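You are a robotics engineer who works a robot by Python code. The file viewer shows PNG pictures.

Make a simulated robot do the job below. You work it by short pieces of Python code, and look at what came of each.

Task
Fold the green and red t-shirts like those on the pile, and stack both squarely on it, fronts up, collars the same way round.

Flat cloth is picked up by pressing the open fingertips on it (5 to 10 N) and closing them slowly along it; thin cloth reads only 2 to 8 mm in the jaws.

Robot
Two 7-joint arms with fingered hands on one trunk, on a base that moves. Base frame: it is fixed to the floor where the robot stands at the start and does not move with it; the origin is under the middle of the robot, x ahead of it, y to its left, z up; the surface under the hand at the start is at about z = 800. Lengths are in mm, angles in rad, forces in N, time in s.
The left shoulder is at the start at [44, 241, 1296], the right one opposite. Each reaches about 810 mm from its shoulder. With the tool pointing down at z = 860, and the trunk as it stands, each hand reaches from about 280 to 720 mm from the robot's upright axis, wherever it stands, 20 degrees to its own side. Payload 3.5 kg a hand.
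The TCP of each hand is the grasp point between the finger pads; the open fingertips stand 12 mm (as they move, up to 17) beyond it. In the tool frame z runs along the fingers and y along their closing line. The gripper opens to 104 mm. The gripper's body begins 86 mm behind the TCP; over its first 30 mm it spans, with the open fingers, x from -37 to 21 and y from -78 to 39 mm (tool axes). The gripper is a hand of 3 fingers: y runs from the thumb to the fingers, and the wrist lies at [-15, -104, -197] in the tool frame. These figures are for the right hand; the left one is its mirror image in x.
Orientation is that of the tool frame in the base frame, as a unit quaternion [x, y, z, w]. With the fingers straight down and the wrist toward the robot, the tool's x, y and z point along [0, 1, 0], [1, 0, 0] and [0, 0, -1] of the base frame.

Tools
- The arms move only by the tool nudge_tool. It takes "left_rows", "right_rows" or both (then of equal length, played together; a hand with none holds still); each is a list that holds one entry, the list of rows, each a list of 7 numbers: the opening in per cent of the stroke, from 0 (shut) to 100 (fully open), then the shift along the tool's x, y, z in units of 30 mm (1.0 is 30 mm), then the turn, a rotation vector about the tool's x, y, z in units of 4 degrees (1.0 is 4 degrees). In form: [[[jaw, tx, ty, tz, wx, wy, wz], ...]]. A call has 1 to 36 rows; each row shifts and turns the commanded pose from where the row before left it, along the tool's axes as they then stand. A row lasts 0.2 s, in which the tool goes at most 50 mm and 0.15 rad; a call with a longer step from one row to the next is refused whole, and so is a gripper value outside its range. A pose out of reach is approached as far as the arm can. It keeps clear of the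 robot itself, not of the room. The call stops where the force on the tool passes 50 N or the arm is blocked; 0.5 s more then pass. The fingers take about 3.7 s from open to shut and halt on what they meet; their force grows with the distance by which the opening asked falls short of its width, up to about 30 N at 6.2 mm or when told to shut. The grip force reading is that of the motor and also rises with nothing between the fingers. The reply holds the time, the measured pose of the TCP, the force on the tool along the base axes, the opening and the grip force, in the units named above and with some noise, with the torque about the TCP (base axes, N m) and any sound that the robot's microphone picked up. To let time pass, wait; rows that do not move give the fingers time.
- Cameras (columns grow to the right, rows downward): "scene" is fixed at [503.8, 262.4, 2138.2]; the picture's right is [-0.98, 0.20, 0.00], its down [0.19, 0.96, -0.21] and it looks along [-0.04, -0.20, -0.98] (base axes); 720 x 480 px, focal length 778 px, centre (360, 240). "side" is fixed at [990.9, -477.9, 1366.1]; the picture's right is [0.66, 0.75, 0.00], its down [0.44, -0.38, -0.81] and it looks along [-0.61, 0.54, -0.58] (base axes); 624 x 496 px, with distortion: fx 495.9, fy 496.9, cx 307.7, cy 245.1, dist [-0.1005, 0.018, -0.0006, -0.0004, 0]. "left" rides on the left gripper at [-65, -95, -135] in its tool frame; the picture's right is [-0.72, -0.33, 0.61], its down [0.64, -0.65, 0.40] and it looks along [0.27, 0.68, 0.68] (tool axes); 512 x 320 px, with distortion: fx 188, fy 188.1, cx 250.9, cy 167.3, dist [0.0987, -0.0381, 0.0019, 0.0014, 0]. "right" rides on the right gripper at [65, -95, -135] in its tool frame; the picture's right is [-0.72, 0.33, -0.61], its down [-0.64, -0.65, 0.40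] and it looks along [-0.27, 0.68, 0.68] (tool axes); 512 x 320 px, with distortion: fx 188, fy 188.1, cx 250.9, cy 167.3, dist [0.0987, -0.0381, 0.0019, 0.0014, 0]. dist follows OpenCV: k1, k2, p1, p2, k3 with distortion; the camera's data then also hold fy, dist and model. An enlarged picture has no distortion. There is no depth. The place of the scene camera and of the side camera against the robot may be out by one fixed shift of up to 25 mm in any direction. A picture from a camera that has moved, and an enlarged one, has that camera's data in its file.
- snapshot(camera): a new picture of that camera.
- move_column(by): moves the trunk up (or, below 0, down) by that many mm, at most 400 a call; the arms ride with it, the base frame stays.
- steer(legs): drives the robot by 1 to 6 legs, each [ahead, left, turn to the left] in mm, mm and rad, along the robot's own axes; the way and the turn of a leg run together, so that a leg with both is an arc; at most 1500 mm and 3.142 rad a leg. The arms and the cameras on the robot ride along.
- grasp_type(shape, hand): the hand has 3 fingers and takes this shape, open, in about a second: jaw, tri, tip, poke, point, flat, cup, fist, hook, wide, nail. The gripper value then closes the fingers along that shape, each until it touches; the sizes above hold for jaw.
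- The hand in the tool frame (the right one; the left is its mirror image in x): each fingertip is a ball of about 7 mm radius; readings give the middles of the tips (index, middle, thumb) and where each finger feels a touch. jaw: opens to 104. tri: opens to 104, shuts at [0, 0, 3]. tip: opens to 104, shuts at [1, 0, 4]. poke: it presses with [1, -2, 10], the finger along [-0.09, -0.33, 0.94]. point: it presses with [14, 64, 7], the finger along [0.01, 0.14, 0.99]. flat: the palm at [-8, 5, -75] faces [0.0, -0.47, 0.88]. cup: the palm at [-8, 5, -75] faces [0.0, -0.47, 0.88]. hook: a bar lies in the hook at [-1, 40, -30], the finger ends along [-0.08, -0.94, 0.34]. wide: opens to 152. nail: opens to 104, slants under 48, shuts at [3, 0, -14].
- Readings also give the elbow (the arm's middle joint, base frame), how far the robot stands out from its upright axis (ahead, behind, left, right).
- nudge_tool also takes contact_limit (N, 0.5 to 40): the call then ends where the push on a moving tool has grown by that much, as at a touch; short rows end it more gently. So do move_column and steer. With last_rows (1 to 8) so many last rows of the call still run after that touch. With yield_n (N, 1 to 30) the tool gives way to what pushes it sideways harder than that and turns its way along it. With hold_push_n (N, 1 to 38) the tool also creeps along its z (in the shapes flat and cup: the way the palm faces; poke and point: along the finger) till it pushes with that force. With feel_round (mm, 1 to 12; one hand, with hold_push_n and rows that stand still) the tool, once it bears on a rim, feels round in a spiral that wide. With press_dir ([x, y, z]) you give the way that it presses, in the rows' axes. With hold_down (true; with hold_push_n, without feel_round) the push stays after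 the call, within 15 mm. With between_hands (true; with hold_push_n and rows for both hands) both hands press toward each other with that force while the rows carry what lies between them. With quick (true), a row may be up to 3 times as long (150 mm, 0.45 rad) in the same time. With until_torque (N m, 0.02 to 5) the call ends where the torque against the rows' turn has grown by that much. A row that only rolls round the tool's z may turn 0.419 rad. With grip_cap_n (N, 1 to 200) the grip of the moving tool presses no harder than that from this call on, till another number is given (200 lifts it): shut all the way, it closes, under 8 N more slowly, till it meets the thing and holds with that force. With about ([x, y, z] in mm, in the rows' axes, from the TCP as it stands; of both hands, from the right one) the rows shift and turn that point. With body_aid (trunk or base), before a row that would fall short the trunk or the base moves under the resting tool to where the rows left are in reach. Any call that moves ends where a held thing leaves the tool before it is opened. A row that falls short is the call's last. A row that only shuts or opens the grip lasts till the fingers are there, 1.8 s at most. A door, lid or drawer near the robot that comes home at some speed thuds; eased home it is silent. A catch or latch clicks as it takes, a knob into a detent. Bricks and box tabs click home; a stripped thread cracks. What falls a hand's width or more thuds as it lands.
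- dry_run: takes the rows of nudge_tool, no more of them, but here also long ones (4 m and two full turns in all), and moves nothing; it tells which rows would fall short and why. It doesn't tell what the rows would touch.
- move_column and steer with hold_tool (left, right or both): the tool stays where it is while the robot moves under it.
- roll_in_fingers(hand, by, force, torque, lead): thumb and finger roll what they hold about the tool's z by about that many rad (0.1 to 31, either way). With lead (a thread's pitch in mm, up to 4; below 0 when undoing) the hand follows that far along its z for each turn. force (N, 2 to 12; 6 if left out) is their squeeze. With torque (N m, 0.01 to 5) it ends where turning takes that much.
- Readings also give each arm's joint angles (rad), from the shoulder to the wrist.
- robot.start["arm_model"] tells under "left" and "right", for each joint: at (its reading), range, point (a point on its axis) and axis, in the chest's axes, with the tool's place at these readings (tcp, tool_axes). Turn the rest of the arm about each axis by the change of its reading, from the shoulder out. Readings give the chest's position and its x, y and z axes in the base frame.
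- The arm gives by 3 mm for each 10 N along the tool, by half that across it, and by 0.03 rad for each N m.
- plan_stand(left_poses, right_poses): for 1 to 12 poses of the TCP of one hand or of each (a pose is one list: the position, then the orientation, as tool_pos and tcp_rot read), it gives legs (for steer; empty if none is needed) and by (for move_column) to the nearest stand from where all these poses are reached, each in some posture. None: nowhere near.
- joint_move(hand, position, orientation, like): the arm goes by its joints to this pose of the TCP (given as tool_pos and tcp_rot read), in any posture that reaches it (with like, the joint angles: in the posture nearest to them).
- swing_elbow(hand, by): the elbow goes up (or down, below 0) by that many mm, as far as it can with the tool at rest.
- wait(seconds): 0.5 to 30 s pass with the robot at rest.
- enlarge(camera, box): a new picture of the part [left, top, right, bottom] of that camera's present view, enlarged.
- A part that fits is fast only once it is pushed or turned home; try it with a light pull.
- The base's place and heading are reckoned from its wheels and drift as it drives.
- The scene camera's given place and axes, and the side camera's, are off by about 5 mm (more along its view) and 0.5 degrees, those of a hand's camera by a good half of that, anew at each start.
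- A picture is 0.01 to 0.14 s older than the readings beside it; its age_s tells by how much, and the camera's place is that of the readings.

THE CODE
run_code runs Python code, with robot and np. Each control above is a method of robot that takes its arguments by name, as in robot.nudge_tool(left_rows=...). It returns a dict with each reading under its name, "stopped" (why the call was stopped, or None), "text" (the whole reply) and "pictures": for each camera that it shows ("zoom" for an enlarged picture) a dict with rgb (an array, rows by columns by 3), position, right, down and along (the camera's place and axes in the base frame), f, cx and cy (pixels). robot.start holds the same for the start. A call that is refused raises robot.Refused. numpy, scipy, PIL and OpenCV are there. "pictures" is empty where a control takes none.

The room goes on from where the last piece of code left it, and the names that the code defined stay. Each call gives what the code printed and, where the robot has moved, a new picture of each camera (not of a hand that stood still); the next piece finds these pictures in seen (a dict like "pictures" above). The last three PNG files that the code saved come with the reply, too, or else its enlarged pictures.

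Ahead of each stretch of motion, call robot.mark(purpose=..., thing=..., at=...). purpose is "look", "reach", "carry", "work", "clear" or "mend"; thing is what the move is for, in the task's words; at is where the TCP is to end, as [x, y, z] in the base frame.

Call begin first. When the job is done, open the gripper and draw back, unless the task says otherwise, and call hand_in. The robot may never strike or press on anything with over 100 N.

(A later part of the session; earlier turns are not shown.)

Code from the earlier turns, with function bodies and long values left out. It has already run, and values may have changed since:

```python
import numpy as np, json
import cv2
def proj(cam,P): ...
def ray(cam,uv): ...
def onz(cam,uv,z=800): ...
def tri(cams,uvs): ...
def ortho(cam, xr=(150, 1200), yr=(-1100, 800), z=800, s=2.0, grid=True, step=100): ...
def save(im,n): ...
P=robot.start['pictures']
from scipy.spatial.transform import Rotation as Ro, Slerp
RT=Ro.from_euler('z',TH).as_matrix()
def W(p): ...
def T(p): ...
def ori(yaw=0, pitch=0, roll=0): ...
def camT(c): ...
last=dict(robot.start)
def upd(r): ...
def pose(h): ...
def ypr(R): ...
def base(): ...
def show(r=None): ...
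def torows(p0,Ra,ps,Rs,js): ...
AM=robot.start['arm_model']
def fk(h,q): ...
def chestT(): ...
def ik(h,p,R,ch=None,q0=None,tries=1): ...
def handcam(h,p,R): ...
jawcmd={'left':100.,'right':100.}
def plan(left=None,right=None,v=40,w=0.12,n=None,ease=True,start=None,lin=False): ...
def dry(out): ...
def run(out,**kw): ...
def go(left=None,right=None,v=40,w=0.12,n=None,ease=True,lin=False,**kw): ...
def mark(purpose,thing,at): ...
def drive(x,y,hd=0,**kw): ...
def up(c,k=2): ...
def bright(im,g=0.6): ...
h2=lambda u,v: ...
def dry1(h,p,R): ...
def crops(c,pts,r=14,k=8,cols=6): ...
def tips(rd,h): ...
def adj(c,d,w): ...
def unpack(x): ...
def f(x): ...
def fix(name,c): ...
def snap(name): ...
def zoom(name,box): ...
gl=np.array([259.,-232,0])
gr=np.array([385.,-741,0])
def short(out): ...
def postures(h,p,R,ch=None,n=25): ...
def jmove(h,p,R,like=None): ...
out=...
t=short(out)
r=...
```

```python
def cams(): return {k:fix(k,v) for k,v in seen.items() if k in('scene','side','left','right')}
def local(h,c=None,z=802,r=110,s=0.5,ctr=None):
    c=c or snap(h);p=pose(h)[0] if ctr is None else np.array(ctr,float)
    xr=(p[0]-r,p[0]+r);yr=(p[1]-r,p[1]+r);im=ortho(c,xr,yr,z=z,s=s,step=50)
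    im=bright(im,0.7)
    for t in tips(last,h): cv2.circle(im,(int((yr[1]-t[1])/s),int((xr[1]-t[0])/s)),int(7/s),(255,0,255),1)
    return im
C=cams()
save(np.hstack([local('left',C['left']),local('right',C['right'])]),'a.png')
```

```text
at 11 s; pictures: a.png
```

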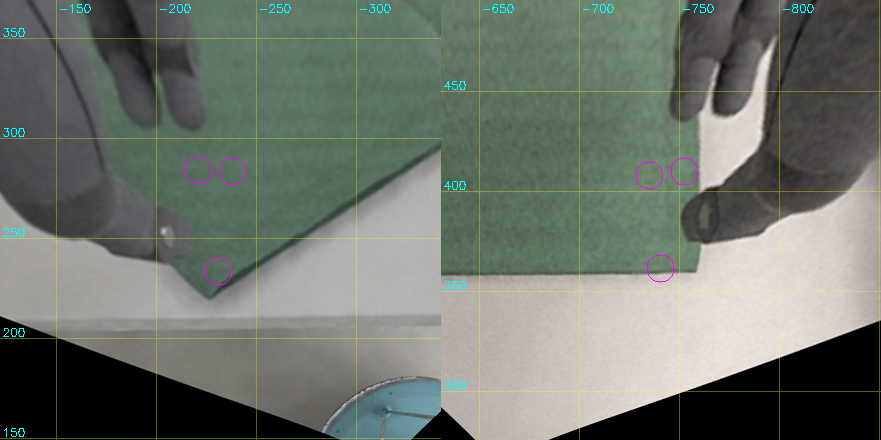

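```python
def still(js): return [[float(j),0,0,0,0,0,0] for j in js]
def pinch(hands,push=7,nwait=5,nclose=8):
    r=run({h:still([jawcmd[h]]*nwait) for h in hands},hold_push_n=push); show(r)
    r=run({h:still(list(np.linspace(jawcmd[h],0,nclose+1)[1:])+[0,0]) for h in hands},hold_push_n=push); show(r)
    return r
gl=np.array([259.,-228,0]);gr=np.array([388.,-736,0])
r=go(left=[(gl+[0,0,816],ori(0))],right=[(gr+[0,0,816],ori(0))],v=14);show(r)
r=pinch(['left','right']);print(r['text'])
```

```text
stopped: None
left [ 259.25 -228.21  815.6 ] ypr [ 0.32 -0.07  0.09] F [ 0.37 -0.19  0.  ] w 37.1 gf 0.0 elbow [ -72.18  -55.27 1057.  ]
right [ 388.35 -735.91  816.  ] ypr [0.07 0.34 0.12] F [ 0.27 -0.16 -0.6 ] w 37.4 gf 0.1 elbow [  18.11 -838.25 1037.  ]
t 12.1 base [  -2.59 -445.29] 0.66 chest [  24.99 -442.27 1296.9 ] [0.972, 0.228, -0.066]
stopped: None
left [ 259.71 -228.01  813.2 ] ypr [ 0.16  0.48 -0.06] F [-0.32  0.38  7.8 ] w 37.2 gf 0.1 elbow [ -72.4   -56.24 1057.  ]
right [ 389.37 -735.94  812.1 ] ypr [0.07 0.66 0.09] F [-1.21 -0.34  7.9 ] w 36.0 gf 0.1 elbow [  17.58 -836.08 1036.  ]
t 13.7 base [  -2.59 -445.29] 0.66 chest [  24.06 -442.27 1297.  ] [0.972, 0.228, -0.066]
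stopped: None
left [ 259.79 -228.54  812.3 ] ypr [ 0.16  0.39 -0.13] F [ 0.5  -0.94  7.4 ] w 5.4 gf 29.8 elbow [ -72.62  -57.22 1056.  ]
right [ 388.91 -734.81  810.6 ] ypr [0.07 0.59 0.18] F [-0.61  1.37  7.5 ] w 4.6 gf 29.5 elbow [  17.81 -835.1  1035.  ]
t 18.0 base [  -2.61 -445.38] 0.66 chest [  24.26 -442.31 1297.  ] [0.972, 0.227, -0.066]
time_s: 18.0
left_tool_pos: [304.3, -164.7, 812.3]
left_tcp_rot: [0.622, 0.783, 0.002, 0.003]
left_ft_force: [0.7, -0.8, 7.4]
left_mean force: [-0.09, -0.08, 6.96]
left_wrist_torque: [-0.02, -0.09, 0.0]
left_gripper_width: 5.4
left_finger_force: 29.8
left_shape: jaw
left_fingertips: [[-5.0, 10.4, 2.4], [10.9, 7.3, 2.9], [0.6, -2.5, -1.3]]
left_joint angles: [-0.483, 0.539, -0.412, 2.231, -0.243, -0.993, 0.773]
left_elbow: [-58.0, -72.0, 1056.0]
right_tool_pos: [543.3, -629.3, 810.6]
right_tcp_rot: [0.623, 0.783, 0.005, 0.002]
right_ft_force: [-0.9, 1.2, 7.5]
right_mean force: [0.31, 0.5, 6.65]
right_wrist_torque: [-0.05, -0.12, -0.05]
right_gripper_width: 4.6
right_finger_force: 29.5
right_shape: jaw
right_fingertips: [[6.6, 5.0, 1.8], [-10.4, 8.6, 2.2], [0.6, -0.5, -1.0]]
right_joint angles: [-0.152, 0.55, -0.208, 1.922, 0.213, -0.949, 0.44]
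right_elbow: [204.0, -810.0, 1035.0]
left joints allow a turn about the tool's z of: [5.236, -0.873]
right joints allow a turn about the tool's z of: [1.047, -3.665]
trunk travel left (down, up): [-392.0, 362.0]
robot x, y, heading: [97.0, -434.7, 0.237]
stands out: [440.0, 240.0, 460.0, 460.0]
chest position: [122.5, -425.7, 1297.0]
chest axes: [[0.9716, 0.2274, -0.0657], [-0.2279, 0.9737, -0.0001], [0.0639, 0.015, 0.9978]]
at 18 s; pictures: scene, right, left, side
```

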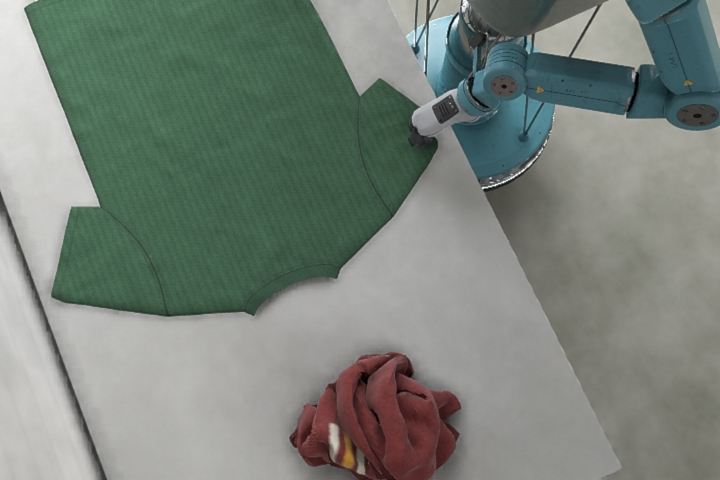

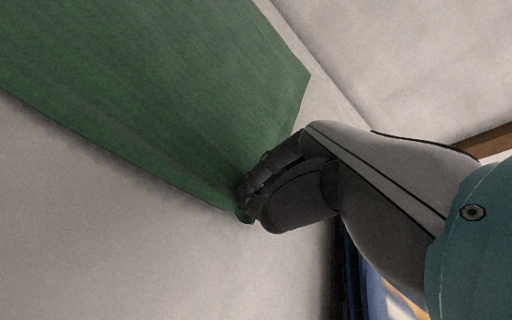

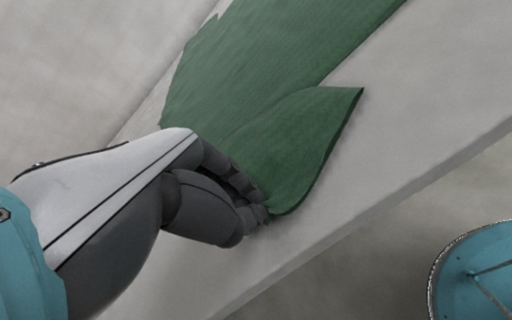

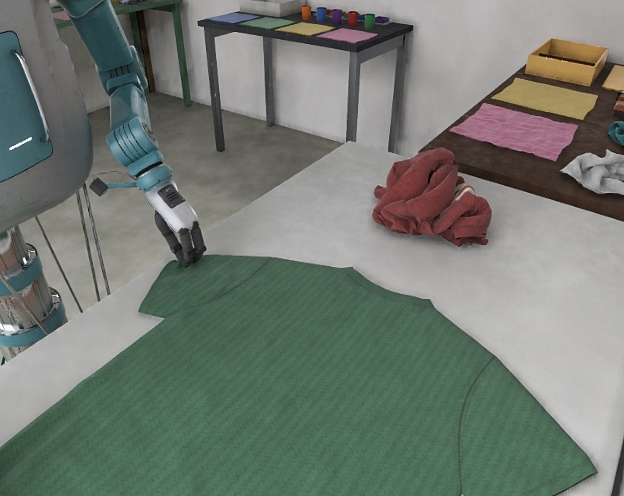

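```python
mark('work','green t-shirt: draw it into reach',[85,-228,835])
pl,pr=pose('left')[0],pose('right')[0]
r=go(left=[([pl[0]-20,-228,838],ori(0))],right=[([pr[0]-20,-735,834],ori(0))],v=15);show(r)
if min(last['left_gripper_width'],last['right_gripper_width'])>1.5 and not r['stopped']:
    b=base();r=drive(b[0]-155,b[1],np.degrees(b[2]));show(r)
    save(ortho(snap('scene'),(0,1050),(-850,480),z=802,s=1.3),'a.png')
```

```text
stopped: None
left [ 239.17 -227.2   835.  ] ypr [ 0.16 -0.46  0.22] F [ 0.32 -0.38 -0.4 ] w 3.7 gf 30.0 elbow [ -88.3   -49.52 1069.  ]
right [ 368.   -736.07  830.5 ] ypr [ 0.07 -0.41 -0.03] F [ 0.67  0.26 -0.4 ] w 2.2 gf 29.5 elbow [   2.23 -844.87 1044.  ]
t 19.6 base [  -2.61 -445.38] 0.66 chest [  25.06 -442.39 1296.9 ] [0.972, 0.227, -0.066]
stopped: None
left [  85.13 -226.97  835.3 ] ypr [ 0.16 -0.46  0.22] F [-0.21 -0.47 -0.4 ] w 3.6 gf 30.5 elbow [-242.11  -49.13 1069.  ]
right [ 213.15 -735.75  831.  ] ypr [-0.   -0.41 -0.03] F [ 0.13  1.   -0.3 ] w 2.2 gf 30.2 elbow [-152.55 -844.26 1044.  ]
t 21.3 base [-155.87 -443.07] 0.15 chest [-129.85 -441.45 1296.9 ] [0.972, 0.225, -0.066]
at 21 s; pictures: scene, right, left, side, a.png
```

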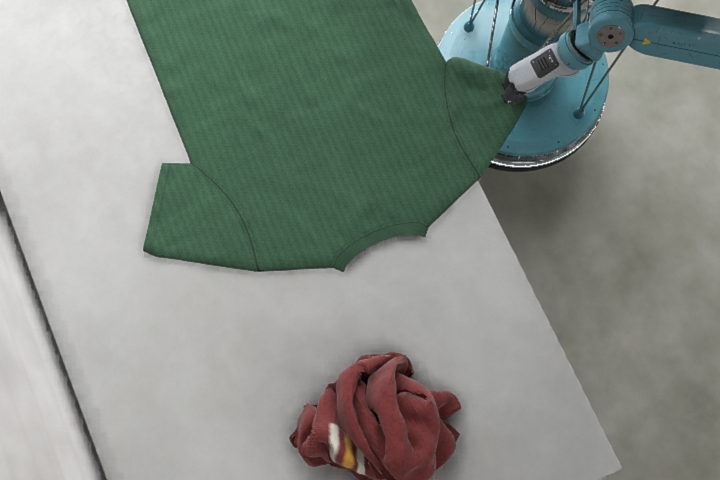

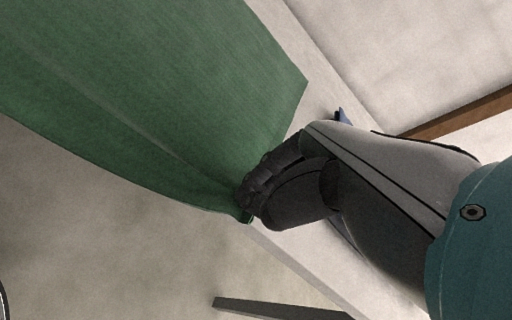

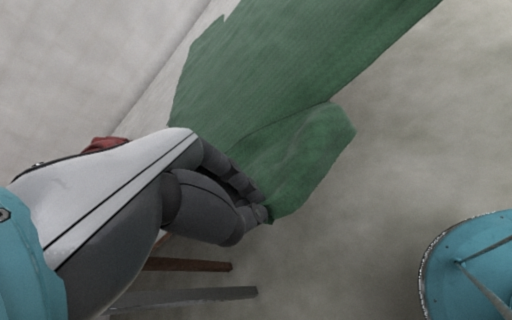

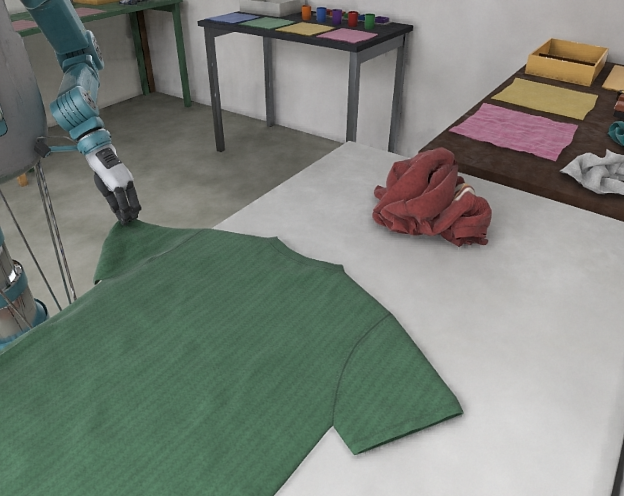

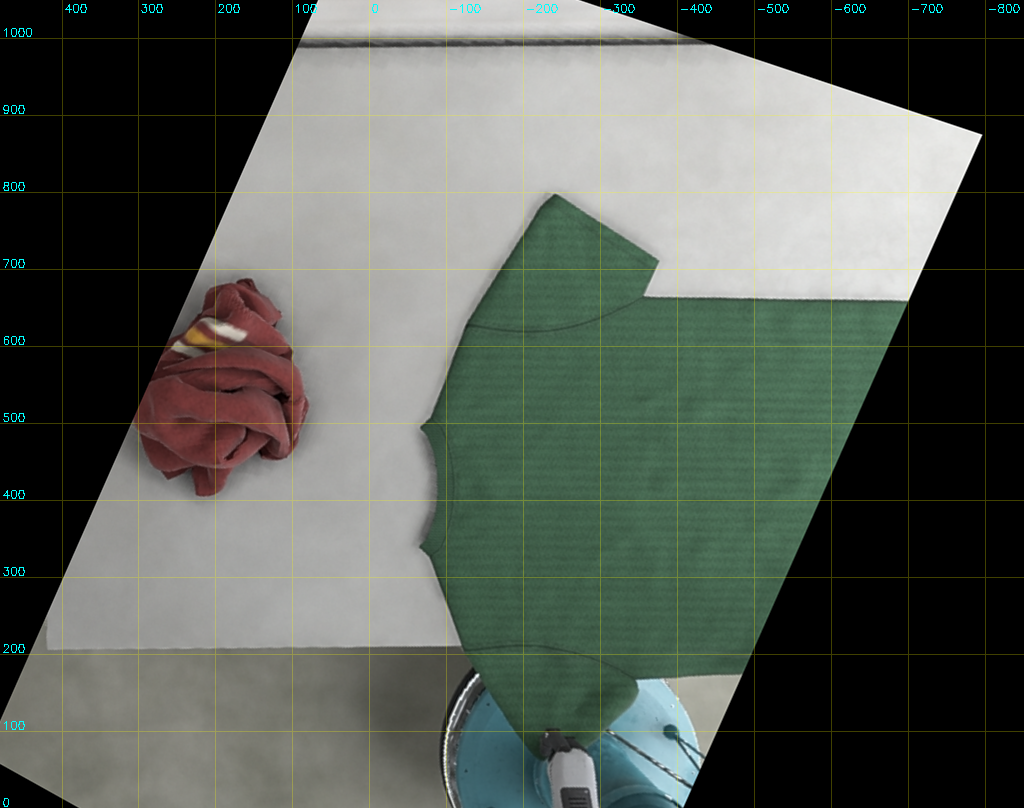

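```python
def arc(p0,p1,h,o0,o1,n=8,jaw=None):
    L=[]
    for k in range(1,n+1):
        a=np.pi*k/n; s=(1-np.cos(a))/2
        p=np.array(p0,float)*(1-s)+np.array(p1,float)*s; p[2]+=h*np.sin(a)
        o=np.array(o0,float)+(np.array(o1,float)-o0)*k/n
        L.append((p,ori(*o),jaw))
    return L
pl,pr=pose('left')[0],pose('right')[0]
el=[463,-232,824];er=[324,-737,822]
out,ps=plan(left=arc(pl,el,130,(0,0,0),(0,-10,0)),right=arc(pr,er,42,(0,0,0),(0,-32,0)),v=26,w=0.08)
t=short(out);print(len(out['left']),t)
if 'fall short' not in t:
    mark('work','green t-shirt: fold near side',el)
    r=run(out);show(r)
    save(ortho(snap('scene'),(150,850),(-800,0),z=803,s=0.9,step=50),'a.png')
    save(bright(ortho(snap('right'),(150,850),(-800,0),z=803,s=0.9,step=50)),'b.png')
```

```text
22 left hand would fall short: row 4, 5 (row 4: joint 4 at its end (1 is at the shoulder); short by 16.0 mm and 0.0 rad; another posture of the arm reaches the last pose; with body_aid the robot looks for a place from which the rows
at 22 s; pictures: scene, side
```

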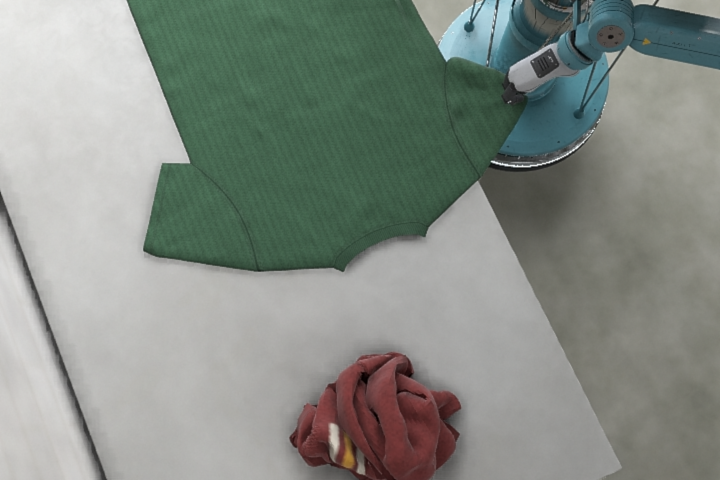

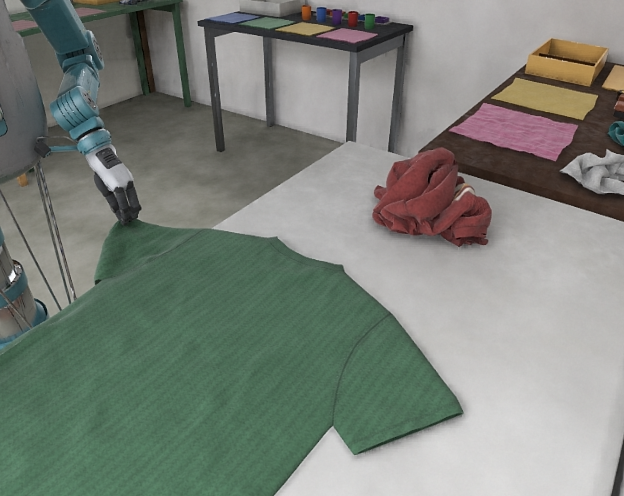

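```python
La=arc(pl,el,125,(0,0,0),(0,-10,0))
pit=[-8,-14,-16,-16,-15,-13,-11,-10]
La=[(p+np.array([6 if i<2 else 0,0,0]),ori(0,pit[i]),None) for i,(p,R,j) in enumerate(La)]
out,ps=plan(left=La,right=arc(pr,er,42,(0,0,0),(0,-32,0)),v=26,w=0.08)
t=short(out);print(len(out['left']),t)
if 'fall short' not in t:
    mark('work','green t-shirt: fold near side',el)
    r=run(out);show(r)
    save(ortho(snap('scene'),(150,850),(-800,0),z=803,s=0.9,step=50),'a.png')
    save(bright(ortho(snap('right'),(150,850),(-800,0),z=803,s=0.9,step=50)),'b.png')
```

```text
21 every row is in reach
stopped: None
left [ 462.85 -232.01  824.3 ] ypr [-0.11 -9.85  0.21] F [-0.21 -0.47  0.  ] w 3.6 gf 29.8 elbow [ 125.05 -179.49 1106.  ]
right [ 323.52 -736.74  821.9 ] ypr [  0.08 -32.    -0.08] F [ 0.47  0.71 -1.  ] w 2.2 gf 29.8 elbow [  62.71 -786.92 1069.  ]
t 26.5 base [-156.38 -443.06] 0.15 chest [-129.82 -441.35 1296.9 ] [0.972, 0.225, -0.066]
at 27 s; pictures: scene, right, left, side, a.png, b.png
```

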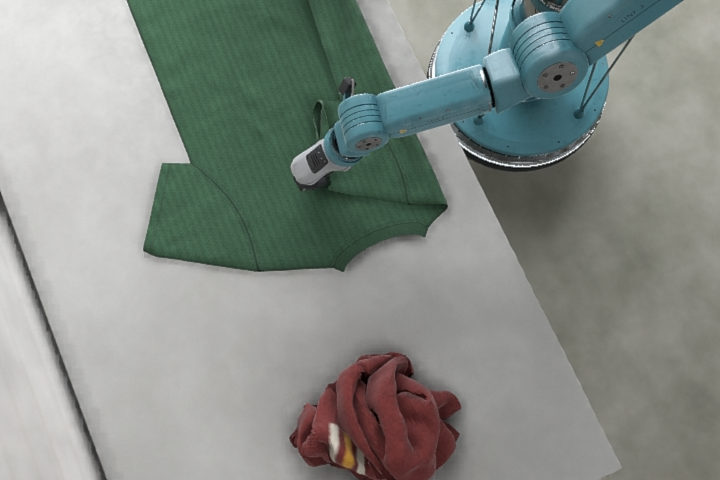

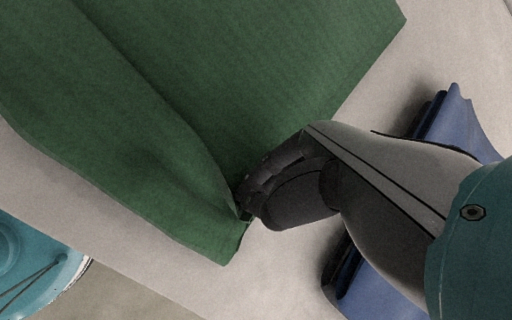

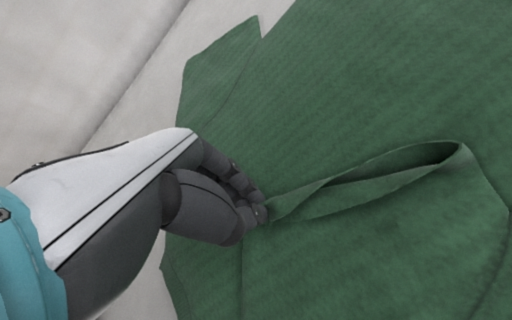

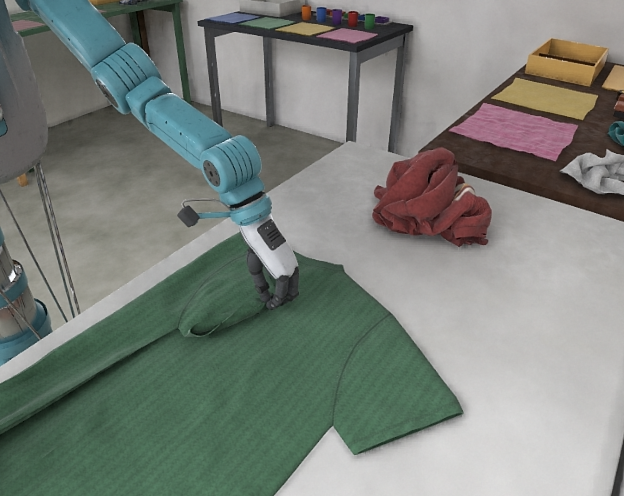

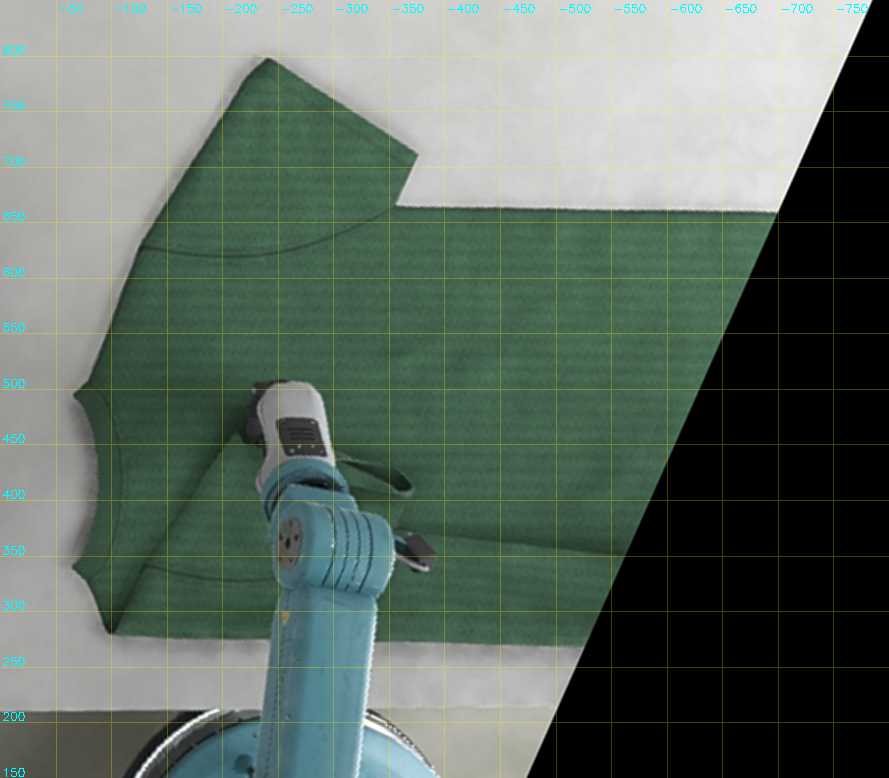

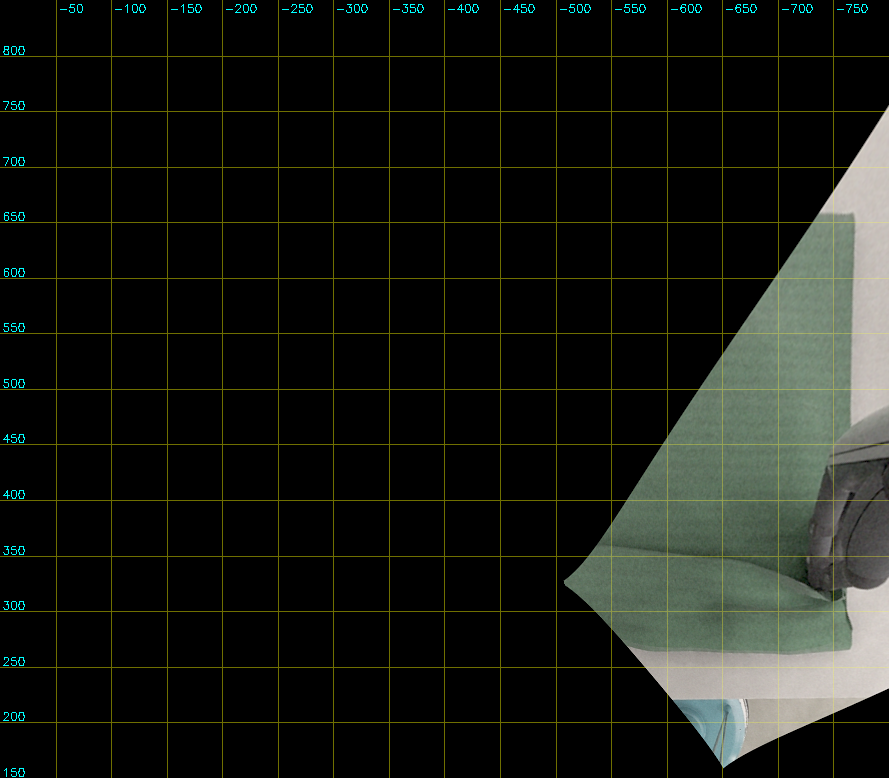

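```python
r=go(left=[([468,-232,822],None,0)],right=[([338,-737,821],None,0)],v=10)
mark('clear','green t-shirt',[490,-232,900])
r=run({'left':still([24]),'right':still([22])});show(r)
out,_=plan(left=[([476,-232,845],None,30),([500,-236,905],ori(0),36)],right=[([358,-737,843],None,28),([420,-737,905],ori(0),36)],v=28,w=0.11)
r=run(out);show(r)
for uv in [(160,137),(200,128),(245,105),(130,128)]:
    d=ray(fix('side',P['side']),np.array(uv,float));c=fix('side',P['side'])['position']
    print(uv,[(c+d*t).round().tolist() for t in (950,1050,1150)])
save(ortho(snap('scene'),(150,850),(-800,0),z=803,s=0.9,step=50),'a.png')
save(bright(ortho(snap('right'),(150,850),(-800,0),z=803,s=0.9,step=50)),'b.png')
```

```text
stopped: None
left [ 467.97 -232.06  822.3 ] ypr [-0.11 -9.85  0.21] F [ 0.19 -0.04  0.  ] w 23.0 gf 0.0 elbow [ 132.7  -186.37 1116.  ]
right [ 338.33 -737.06  821.9 ] ypr [  0.13 -31.91  -0.16] F [0.8  1.25 0.4 ] w 21.4 gf 0.0 elbow [  77.84 -779.11 1078.  ]
t 29.5 base [-156.38 -443.06] 0.15 chest [-129.9  -441.23 1296.9 ] [0.972, 0.225, -0.066]
stopped: None
left [ 500.39 -235.19  904.3 ] ypr [ 0.16 -0.34 -0.12] F [-0.36 -0.23 -0.4 ] w 37.4 gf 0.1 elbow [ 122.11 -165.48 1105.  ]
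right [ 420.31 -737.49  903.8 ] ypr [-0.09 -0.32  0.04] F [ 0.39 -0.09 -0.9 ] w 36.7 gf 0.2 elbow [  44.37 -804.26 1064.  ]
t 31.7 base [-156.38 -443.06] 0.15 chest [-129.61 -441.3  1296.9 ] [0.972, 0.225, -0.066]
(160, 137) [[154.0, -160.0, 999.0], [79.0, -105.0, 961.0], [5.0, -50.0, 923.0]]
(200, 128) [[197.0, -101.0, 1006.0], [128.0, -40.0, 969.0], [58.0, 22.0, 932.0]]
(245, 105) [[248.0, -30.0, 1040.0], [184.0, 38.0, 1006.0], [119.0, 107.0, 972.0]]
(130, 128) [[119.0, -196.0, 1020.0], [40.0, -144.0, 984.0], [-38.0, -93.0, 949.0]]
at 32 s; pictures: scene, right, left, side, a.png, b.png
```

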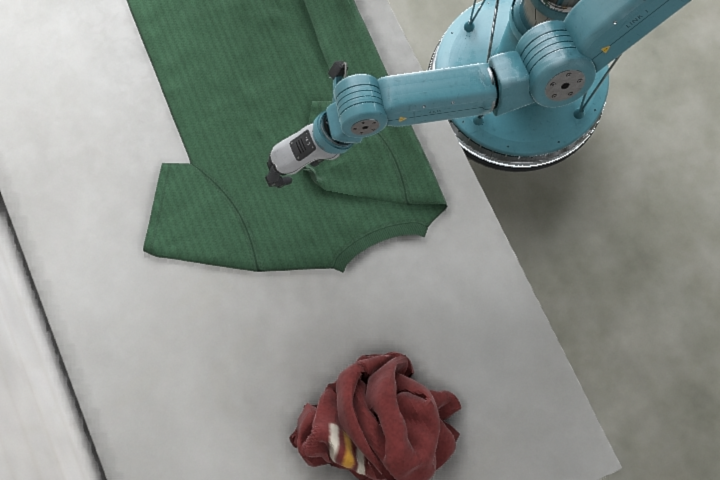

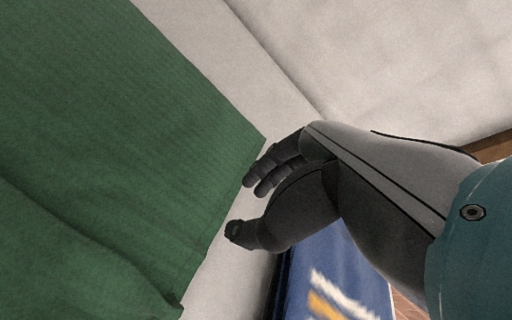

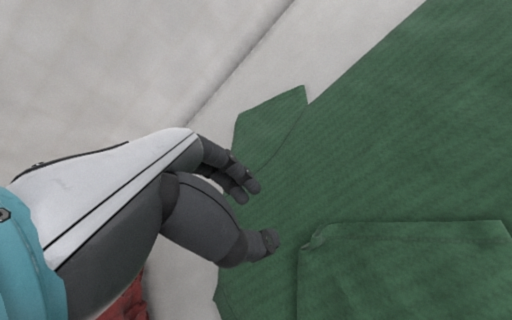

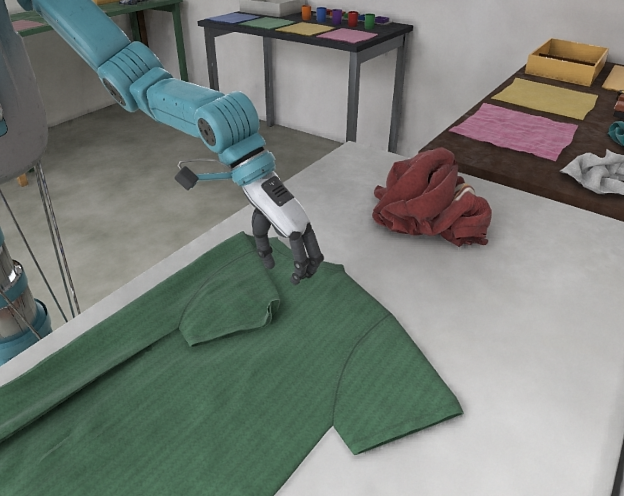

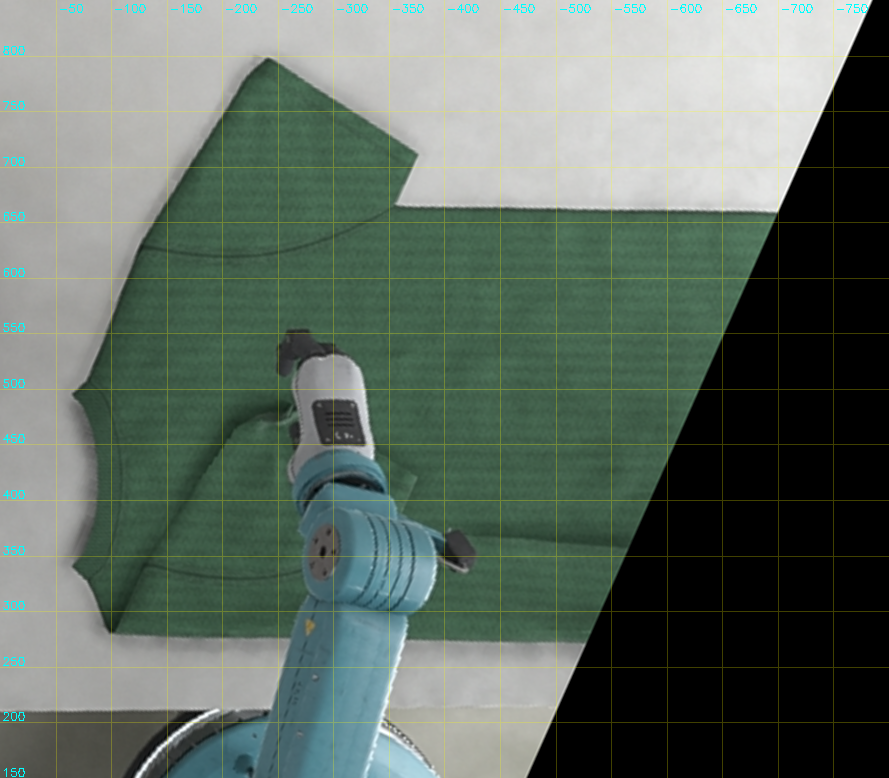

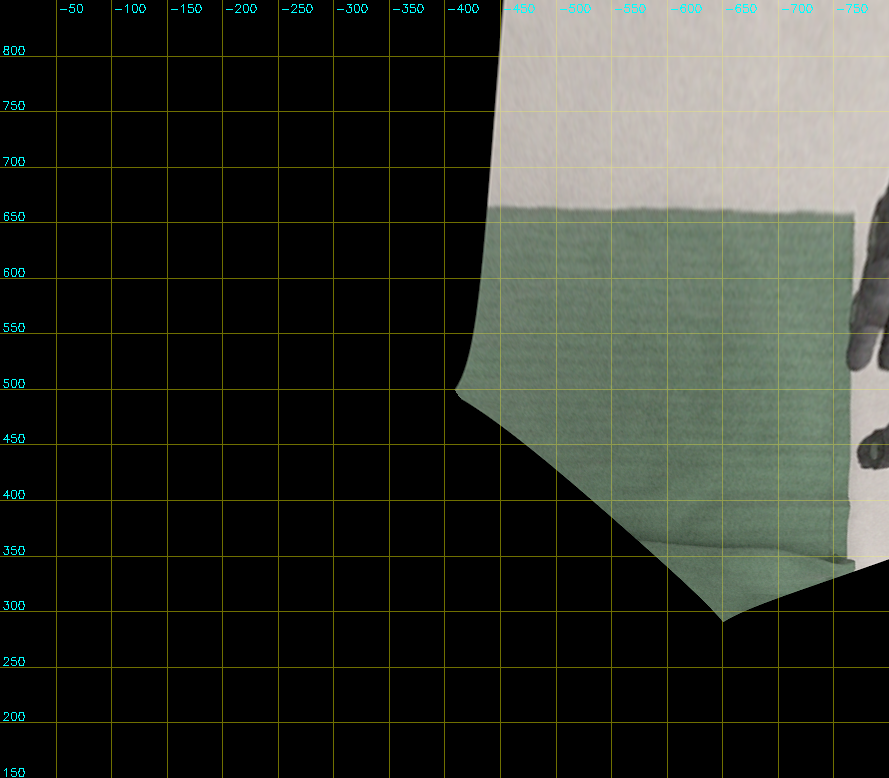

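```python
mark('reach','green t-shirt: far sleeve and hem corner',[760,-241,815])
r=upd(robot.move_column(by=-200,hold_tool='both'));show(r);print(r['text'])
```

```text
stopped: None
left [ 499.46 -235.69  905.9 ] ypr [ 0.16 -0.09 -0.07] F [ 0.13 -0.34  0.1 ] w 37.6 gf 0.1 elbow [ 194.46 -131.8   930.  ]
right [ 419.92 -737.81  905.6 ] ypr [-0.09 -0.16  0.02] F [ 0.94  0.09 -0.3 ] w 36.7 gf 0.2 elbow [ 132.87 -838.92  910.  ]
t 35.4 base [-156.38 -443.06] 0.15 chest [ -70.81 -441.24 1097.5 ] [0.948, 0.22, -0.23]
time_s: 35.4
left_tool_pos: [539.5, -118.1, 905.9]
left_tcp_rot: [0.622, 0.783, -0.001, 0.0]
left_ft_force: [0.2, -0.3, 0.1]
left_wrist_torque: [0.01, 0.04, 0.03]
left_gripper_width: 37.6
left_finger_force: 0.1
left_shape: jaw
left_fingertips: [[-5.1, 24.7, 4.2], [11.0, 24.7, 3.7], [0.0, -26.8, 3.3]]
left_joint angles: [1.127, 0.262, -0.36, 1.588, 0.333, -1.731, 0.36]
left_elbow: [219.0, -85.0, 930.0]
right_tool_pos: [574.2, -625.3, 905.6]
right_tcp_rot: [0.624, 0.782, -0.001, -0.001]
right_ft_force: [0.9, 0.3, -0.3]
right_wrist_torque: [-0.05, 0.08, -0.01]
right_gripper_width: 36.7
right_finger_force: 0.2
right_shape: jaw
right_fingertips: [[6.2, 24.7, 4.2], [-10.9, 24.8, 4.2], [0.2, -26.5, 3.2]]
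right_joint angles: [0.909, 0.567, -0.197, 1.95, 0.579, -1.817, 0.375]
right_elbow: [317.0, -788.0, 910.0]
trunk travel left (down, up): [-191.0, 563.0]
robot x, y, heading: [-53.4, -466.8, 0.228]
stands out: [720.0, 240.0, 380.0, 470.0]
chest position: [29.6, -445.9, 1097.5]
chest axes: [[0.948, 0.2195, -0.2303], [-0.2256, 0.9742, 0.0], [0.2244, 0.052, 0.9731]]
at 35 s; pictures: scene, side
```

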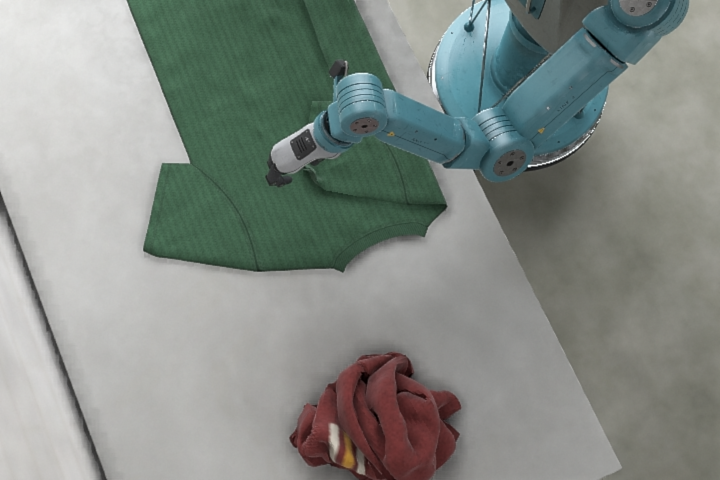

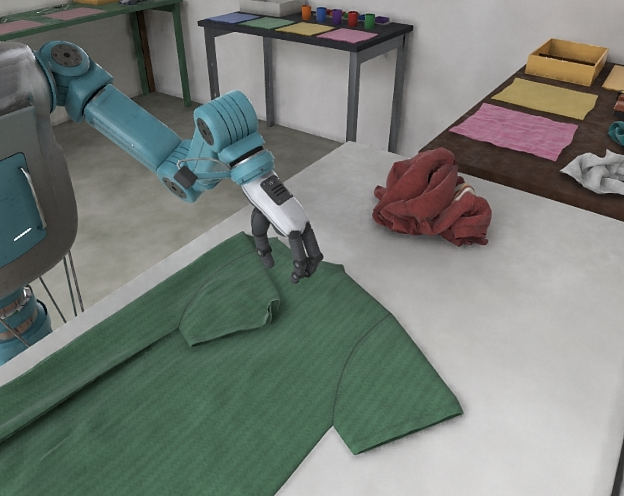

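```python
c1,c2=fix('scene',P['scene']),fix('side',P['side'])
c0=T(robot.start['chest position']);C0=RT.T@np.array(robot.start['chest axes']).T
cn_,Cn=chestT()
for n,a,b in [('strip1',(587,183),(214,75)),('strip2',(597,207),(228,71)),('handle top',(638,194),(231,2)),('handle bot',(595,221),(240,69)),('door bl',(566,135),(150,106)),('door br',(603,232),(240,86))]:
    p,e=tri([c1,c2],[a,b]);l=C0.T@(p-c0);print(n,np.round(e,1),'chest coords',l,'now',Cn@l+cn_)
a=zoom('side',[0,120,240,400])
for y in (-445,):
    for z in (760,800,850,900):
        print(z,[proj(snap('side') if False else fix('side',seen['side']),np.array([x,y,z])).round().tolist() for x in (-40,-20,0,20,40)])
```

```text
strip1 [0.3 0.3] chest coords [ 127.     32.68 -220.35] now [   1.95 -408.41  853.83]
strip2 [0.3 0.3] chest coords [ 121.72   69.16 -221.16] now [  -3.46 -371.94  854.26]
handle top [3.1 3.1] chest coords [106.49  89.2  -93.02] now [  11.19 -351.87  982.45]
handle bot [1.9 1.9] chest coords [ 131.38   89.95 -217.91] now [   6.65 -351.13  855.2 ]
door bl [23.6 23.6] chest coords [ 111.12  -78.11 -270.4 ] now [ -24.8  -519.26  808.79]
door br [2.3 2.3] chest coords [ 112.6   101.06 -261.71] now [ -21.74 -340.08  816.9 ]
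760 [[4.0, 278.0], [9.0, 282.0], [14.0, 286.0], [19.0, 291.0], [25.0, 295.0]]
800 [[-3.0, 262.0], [2.0, 266.0], [7.0, 270.0], [12.0, 274.0], [18.0, 278.0]]
850 [[-12.0, 241.0], [-7.0, 244.0], [-2.0, 248.0], [3.0, 252.0], [8.0, 256.0]]
900 [[-22.0, 218.0], [-17.0, 222.0], [-12.0, 225.0], [-7.0, 229.0], [-2.0, 233.0]]
at 35 s; pictures: 067_zoom.png
```

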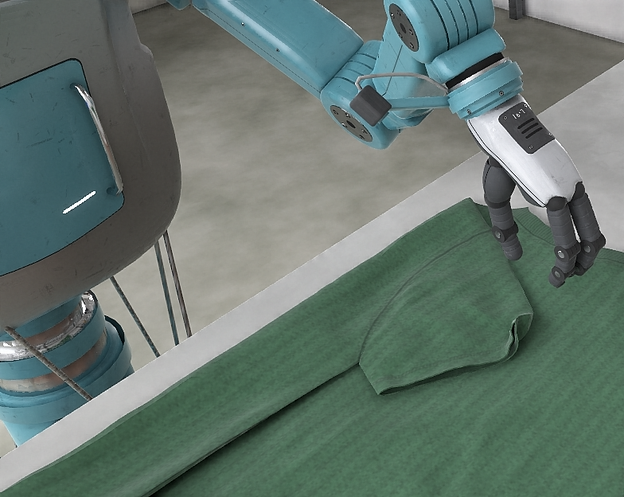

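```python
r=drive(0,-445,0);show(r)
gl=np.array([767.,-240,0]);gr=np.array([631.,-745,0])
out,ps=plan(left=[(gl+[-25,0,880],ori(0),36),(gl+[0,0,845],ori(0),36)],right=[(gr+[-10,0,880],ori(0),36),(gr+[0,0,845],ori(0),36)],v=28)
t=short(out);print(t,dry1('left',gl+[0,0,810],ori(0)))
if 'fall short' not in t:
    r=run(out);show(r)
    save(np.hstack([local('left'),local('right')]),'a.png')
```

```text
stopped: None
left [ 652.81 -241.2   904.3 ] ypr [-0.09 -0.18 -0.14] F [-0.19 -0.37 -0.1 ] w 37.6 gf 0.1 elbow [ 347.37 -136.08  929.  ]
right [ 571.01 -742.91  904.1 ] ypr [-0.32 -0.32  0.04] F [0.33 0.54 0.2 ] w 36.7 gf 0.0 elbow [ 282.85 -842.53  909.  ]
t 37.0 base [  -2.13 -446.  ] 0.03 chest [  81.77 -444.31 1097.4 ] [0.949, 0.216, -0.231]
every row is in reach every row is in reach
stopped: None
left [ 766.9  -240.28  845.6 ] ypr [-0.09 -0.18 -0.14] F [-0.01 -0.51  0.3 ] w 37.6 gf 0.0 elbow [ 389.48 -180.62 1001.  ]
right [ 630.93 -744.65  845.2 ] ypr [ 0.16 -0.02 -0.16] F [-0.76  0.28  0.6 ] w 36.7 gf 0.0 elbow [ 292.2  -824.15  903.  ]
t 38.7 base [  -3.3  -444.81] -0.14 chest [  81.98 -444.26 1097.3 ] [0.949, 0.216, -0.231]
at 39 s; pictures: scene, right, left, side, a.png
```

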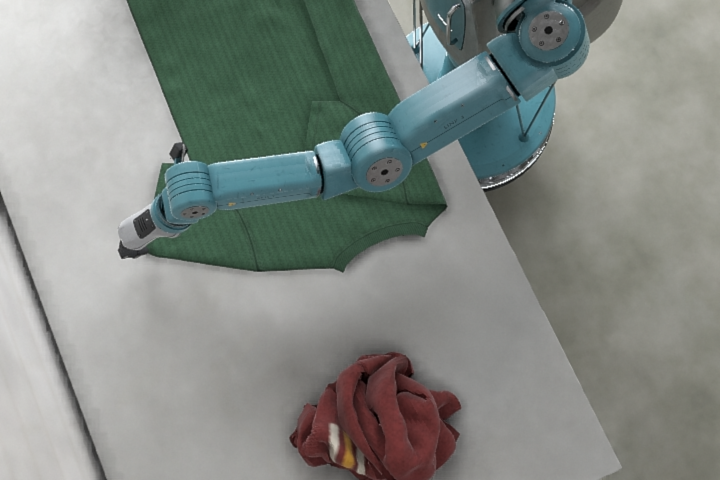

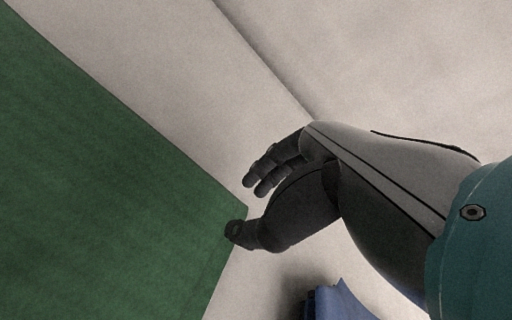

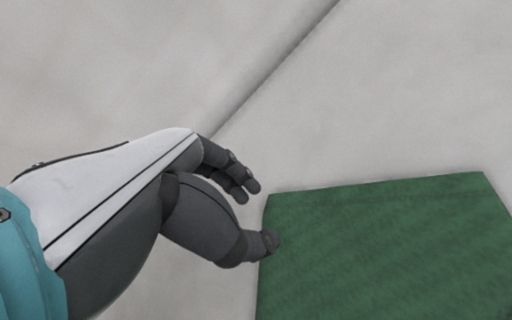

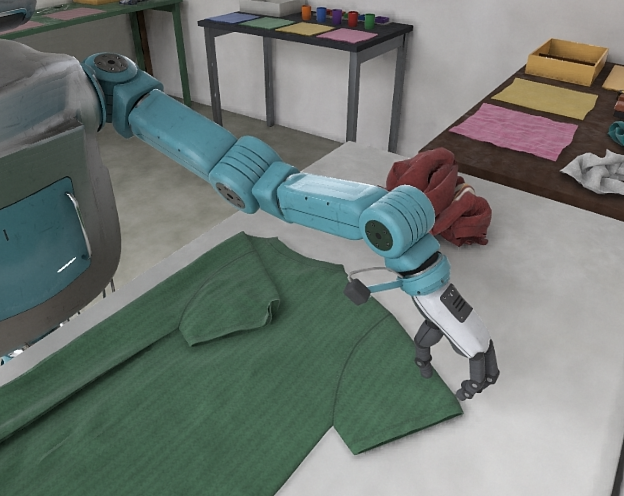

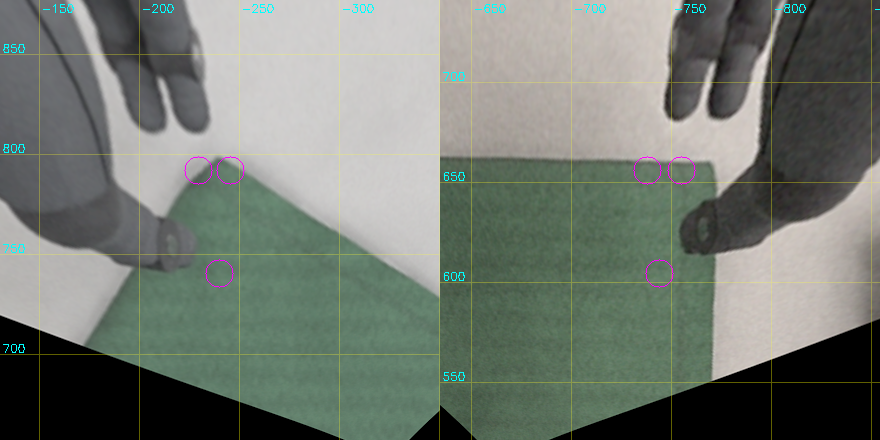

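```python
r=upd(robot.swing_elbow(hand='right',by=90));show(r)
def pinch(hands,push=7,nwait=4,nclose=8,keep=None,**kw):
    # keep: {hand:+1 keeps the finger side still, -1 keeps the thumb still}
    r=run({h:still([jawcmd[h]]*nwait) for h in hands},hold_push_n=push,**kw); show(r)
    out={}
    for h in hands:
        rows=still(list(np.linspace(jawcmd[h],0,nclose+1)[1:])+[0,0])
        k=(keep or {}).get(h,0)
        for row in rows[:nclose]: row[2]=k*(jawcmd[h]*1.04-4)/2/nclose/30
        out[h]=rows
    r=run(out,hold_push_n=push); show(r)
    return r
gl=np.array([766.,-241,0]);gr=np.array([633.,-747,0])
r=go(left=[(gl+[0,0,815],ori(0))],right=[(gr+[0,0,814],ori(0))],v=14)
r=pinch(['left','right'],keep={'left':-0.8,'right':-0.8})
```

```text
stopped: None
left [ 766.65 -240.01  845.1 ] ypr [-0.09 -0.18 -0.14] F [-0.19 -0.37 -0.2 ] w 37.6 gf 0.1 elbow [ 389.48 -180.62 1000.  ]
right [ 631.3  -744.83  845.4 ] ypr [-0.    0.12 -0.34] F [-0.02 -0.1   0.6 ] w 36.7 gf 0.2 elbow [ 289.3  -899.41  991.  ]
t 40.0 base [  -3.3  -444.81] -0.14 chest [  82.3  -444.23 1096.7 ] [0.949, 0.215, -0.232]
stopped: None
left [ 766.55 -241.33  813.2 ] ypr [-0.09  0.36  0.29] F [-0.19  0.04  6.9 ] w 36.2 gf 0.1 elbow [ 386.42 -185.04  989.  ]
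right [ 633.06 -746.57  812.8 ] ypr [0.07 0.05 0.48] F [ 0.1  -0.02  8.6 ] w 36.0 gf 0.0 elbow [ 285.85 -896.57  978.  ]
t 42.8 base [  -3.3  -444.81] -0.14 chest [  80.79 -444.09 1097.  ] [0.949, 0.216, -0.23]
stopped: stopped in row 9 (left hand): the held thing left the tool; the commanded pose is now the measured one
left [ 755.77 -241.83  812.5 ] ypr [-0.09  0.68  0.25] F [-1.45 -0.08  7.2 ] w 0.0 gf 0.0 elbow [ 377.48 -174.79  970.  ]
right [ 622.51 -746.92  812.1 ] ypr [0.16 0.72 0.57] F [-0.8   0.08  2.7 ] w 4.6 gf 29.8 elbow [ 276.04 -903.55  977.  ]
t 45.0 base [  -3.4  -444.79] -0.14 chest [  81.04 -444.35 1096.9 ] [0.949, 0.216, -0.23]
at 45 s; pictures: scene, right, left, side
```

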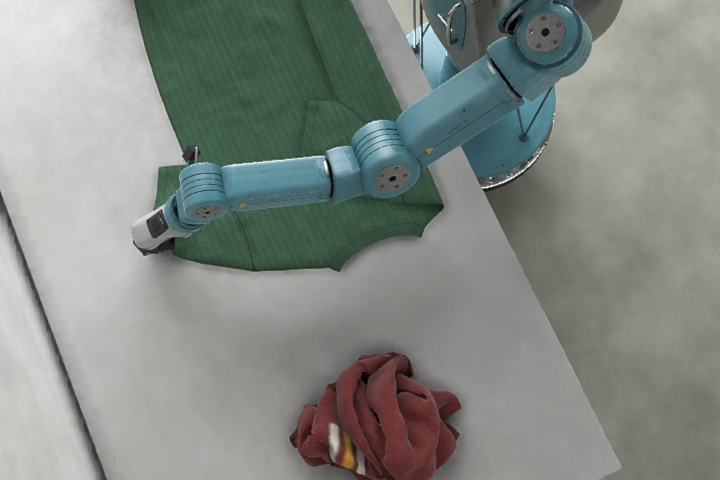

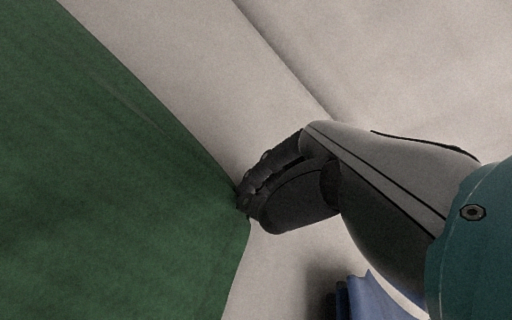

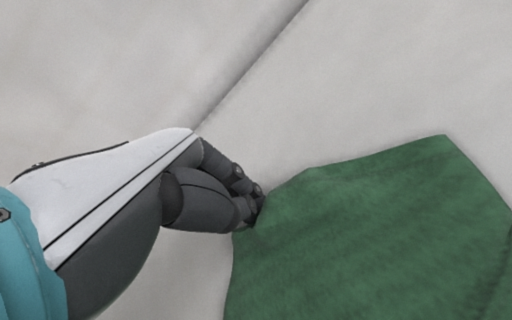

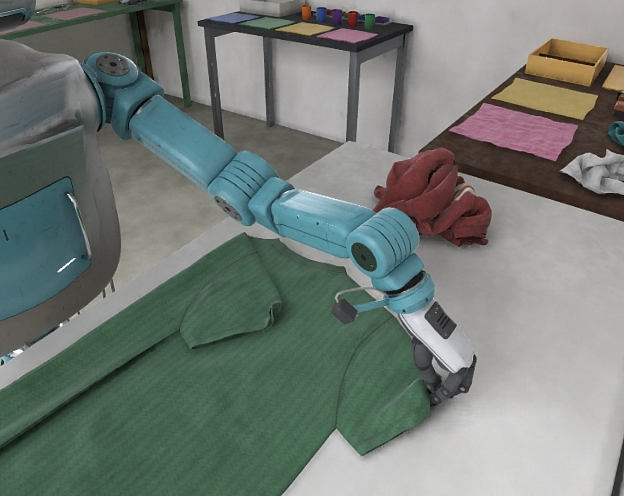

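```python
print(last['left_fingertips'],last['right_fingertips'])
a=zoom('left',[190,130,350,230]);b=zoom('side',[350,340,500,460]);c=zoom('scene',[100,180,235,270])
```

```text
[[-7.0, 1.6, 3.2], [11.4, 3.2, 3.6], [1.4, 8.8, -2.0]] [[8.4, 10.1, 3.3], [-9.8, 6.1, 2.1], [1.7, -1.0, 0.4]]
at 47 s; pictures: 080_zoom.png, 081_zoom.png, 082_zoom.png
```

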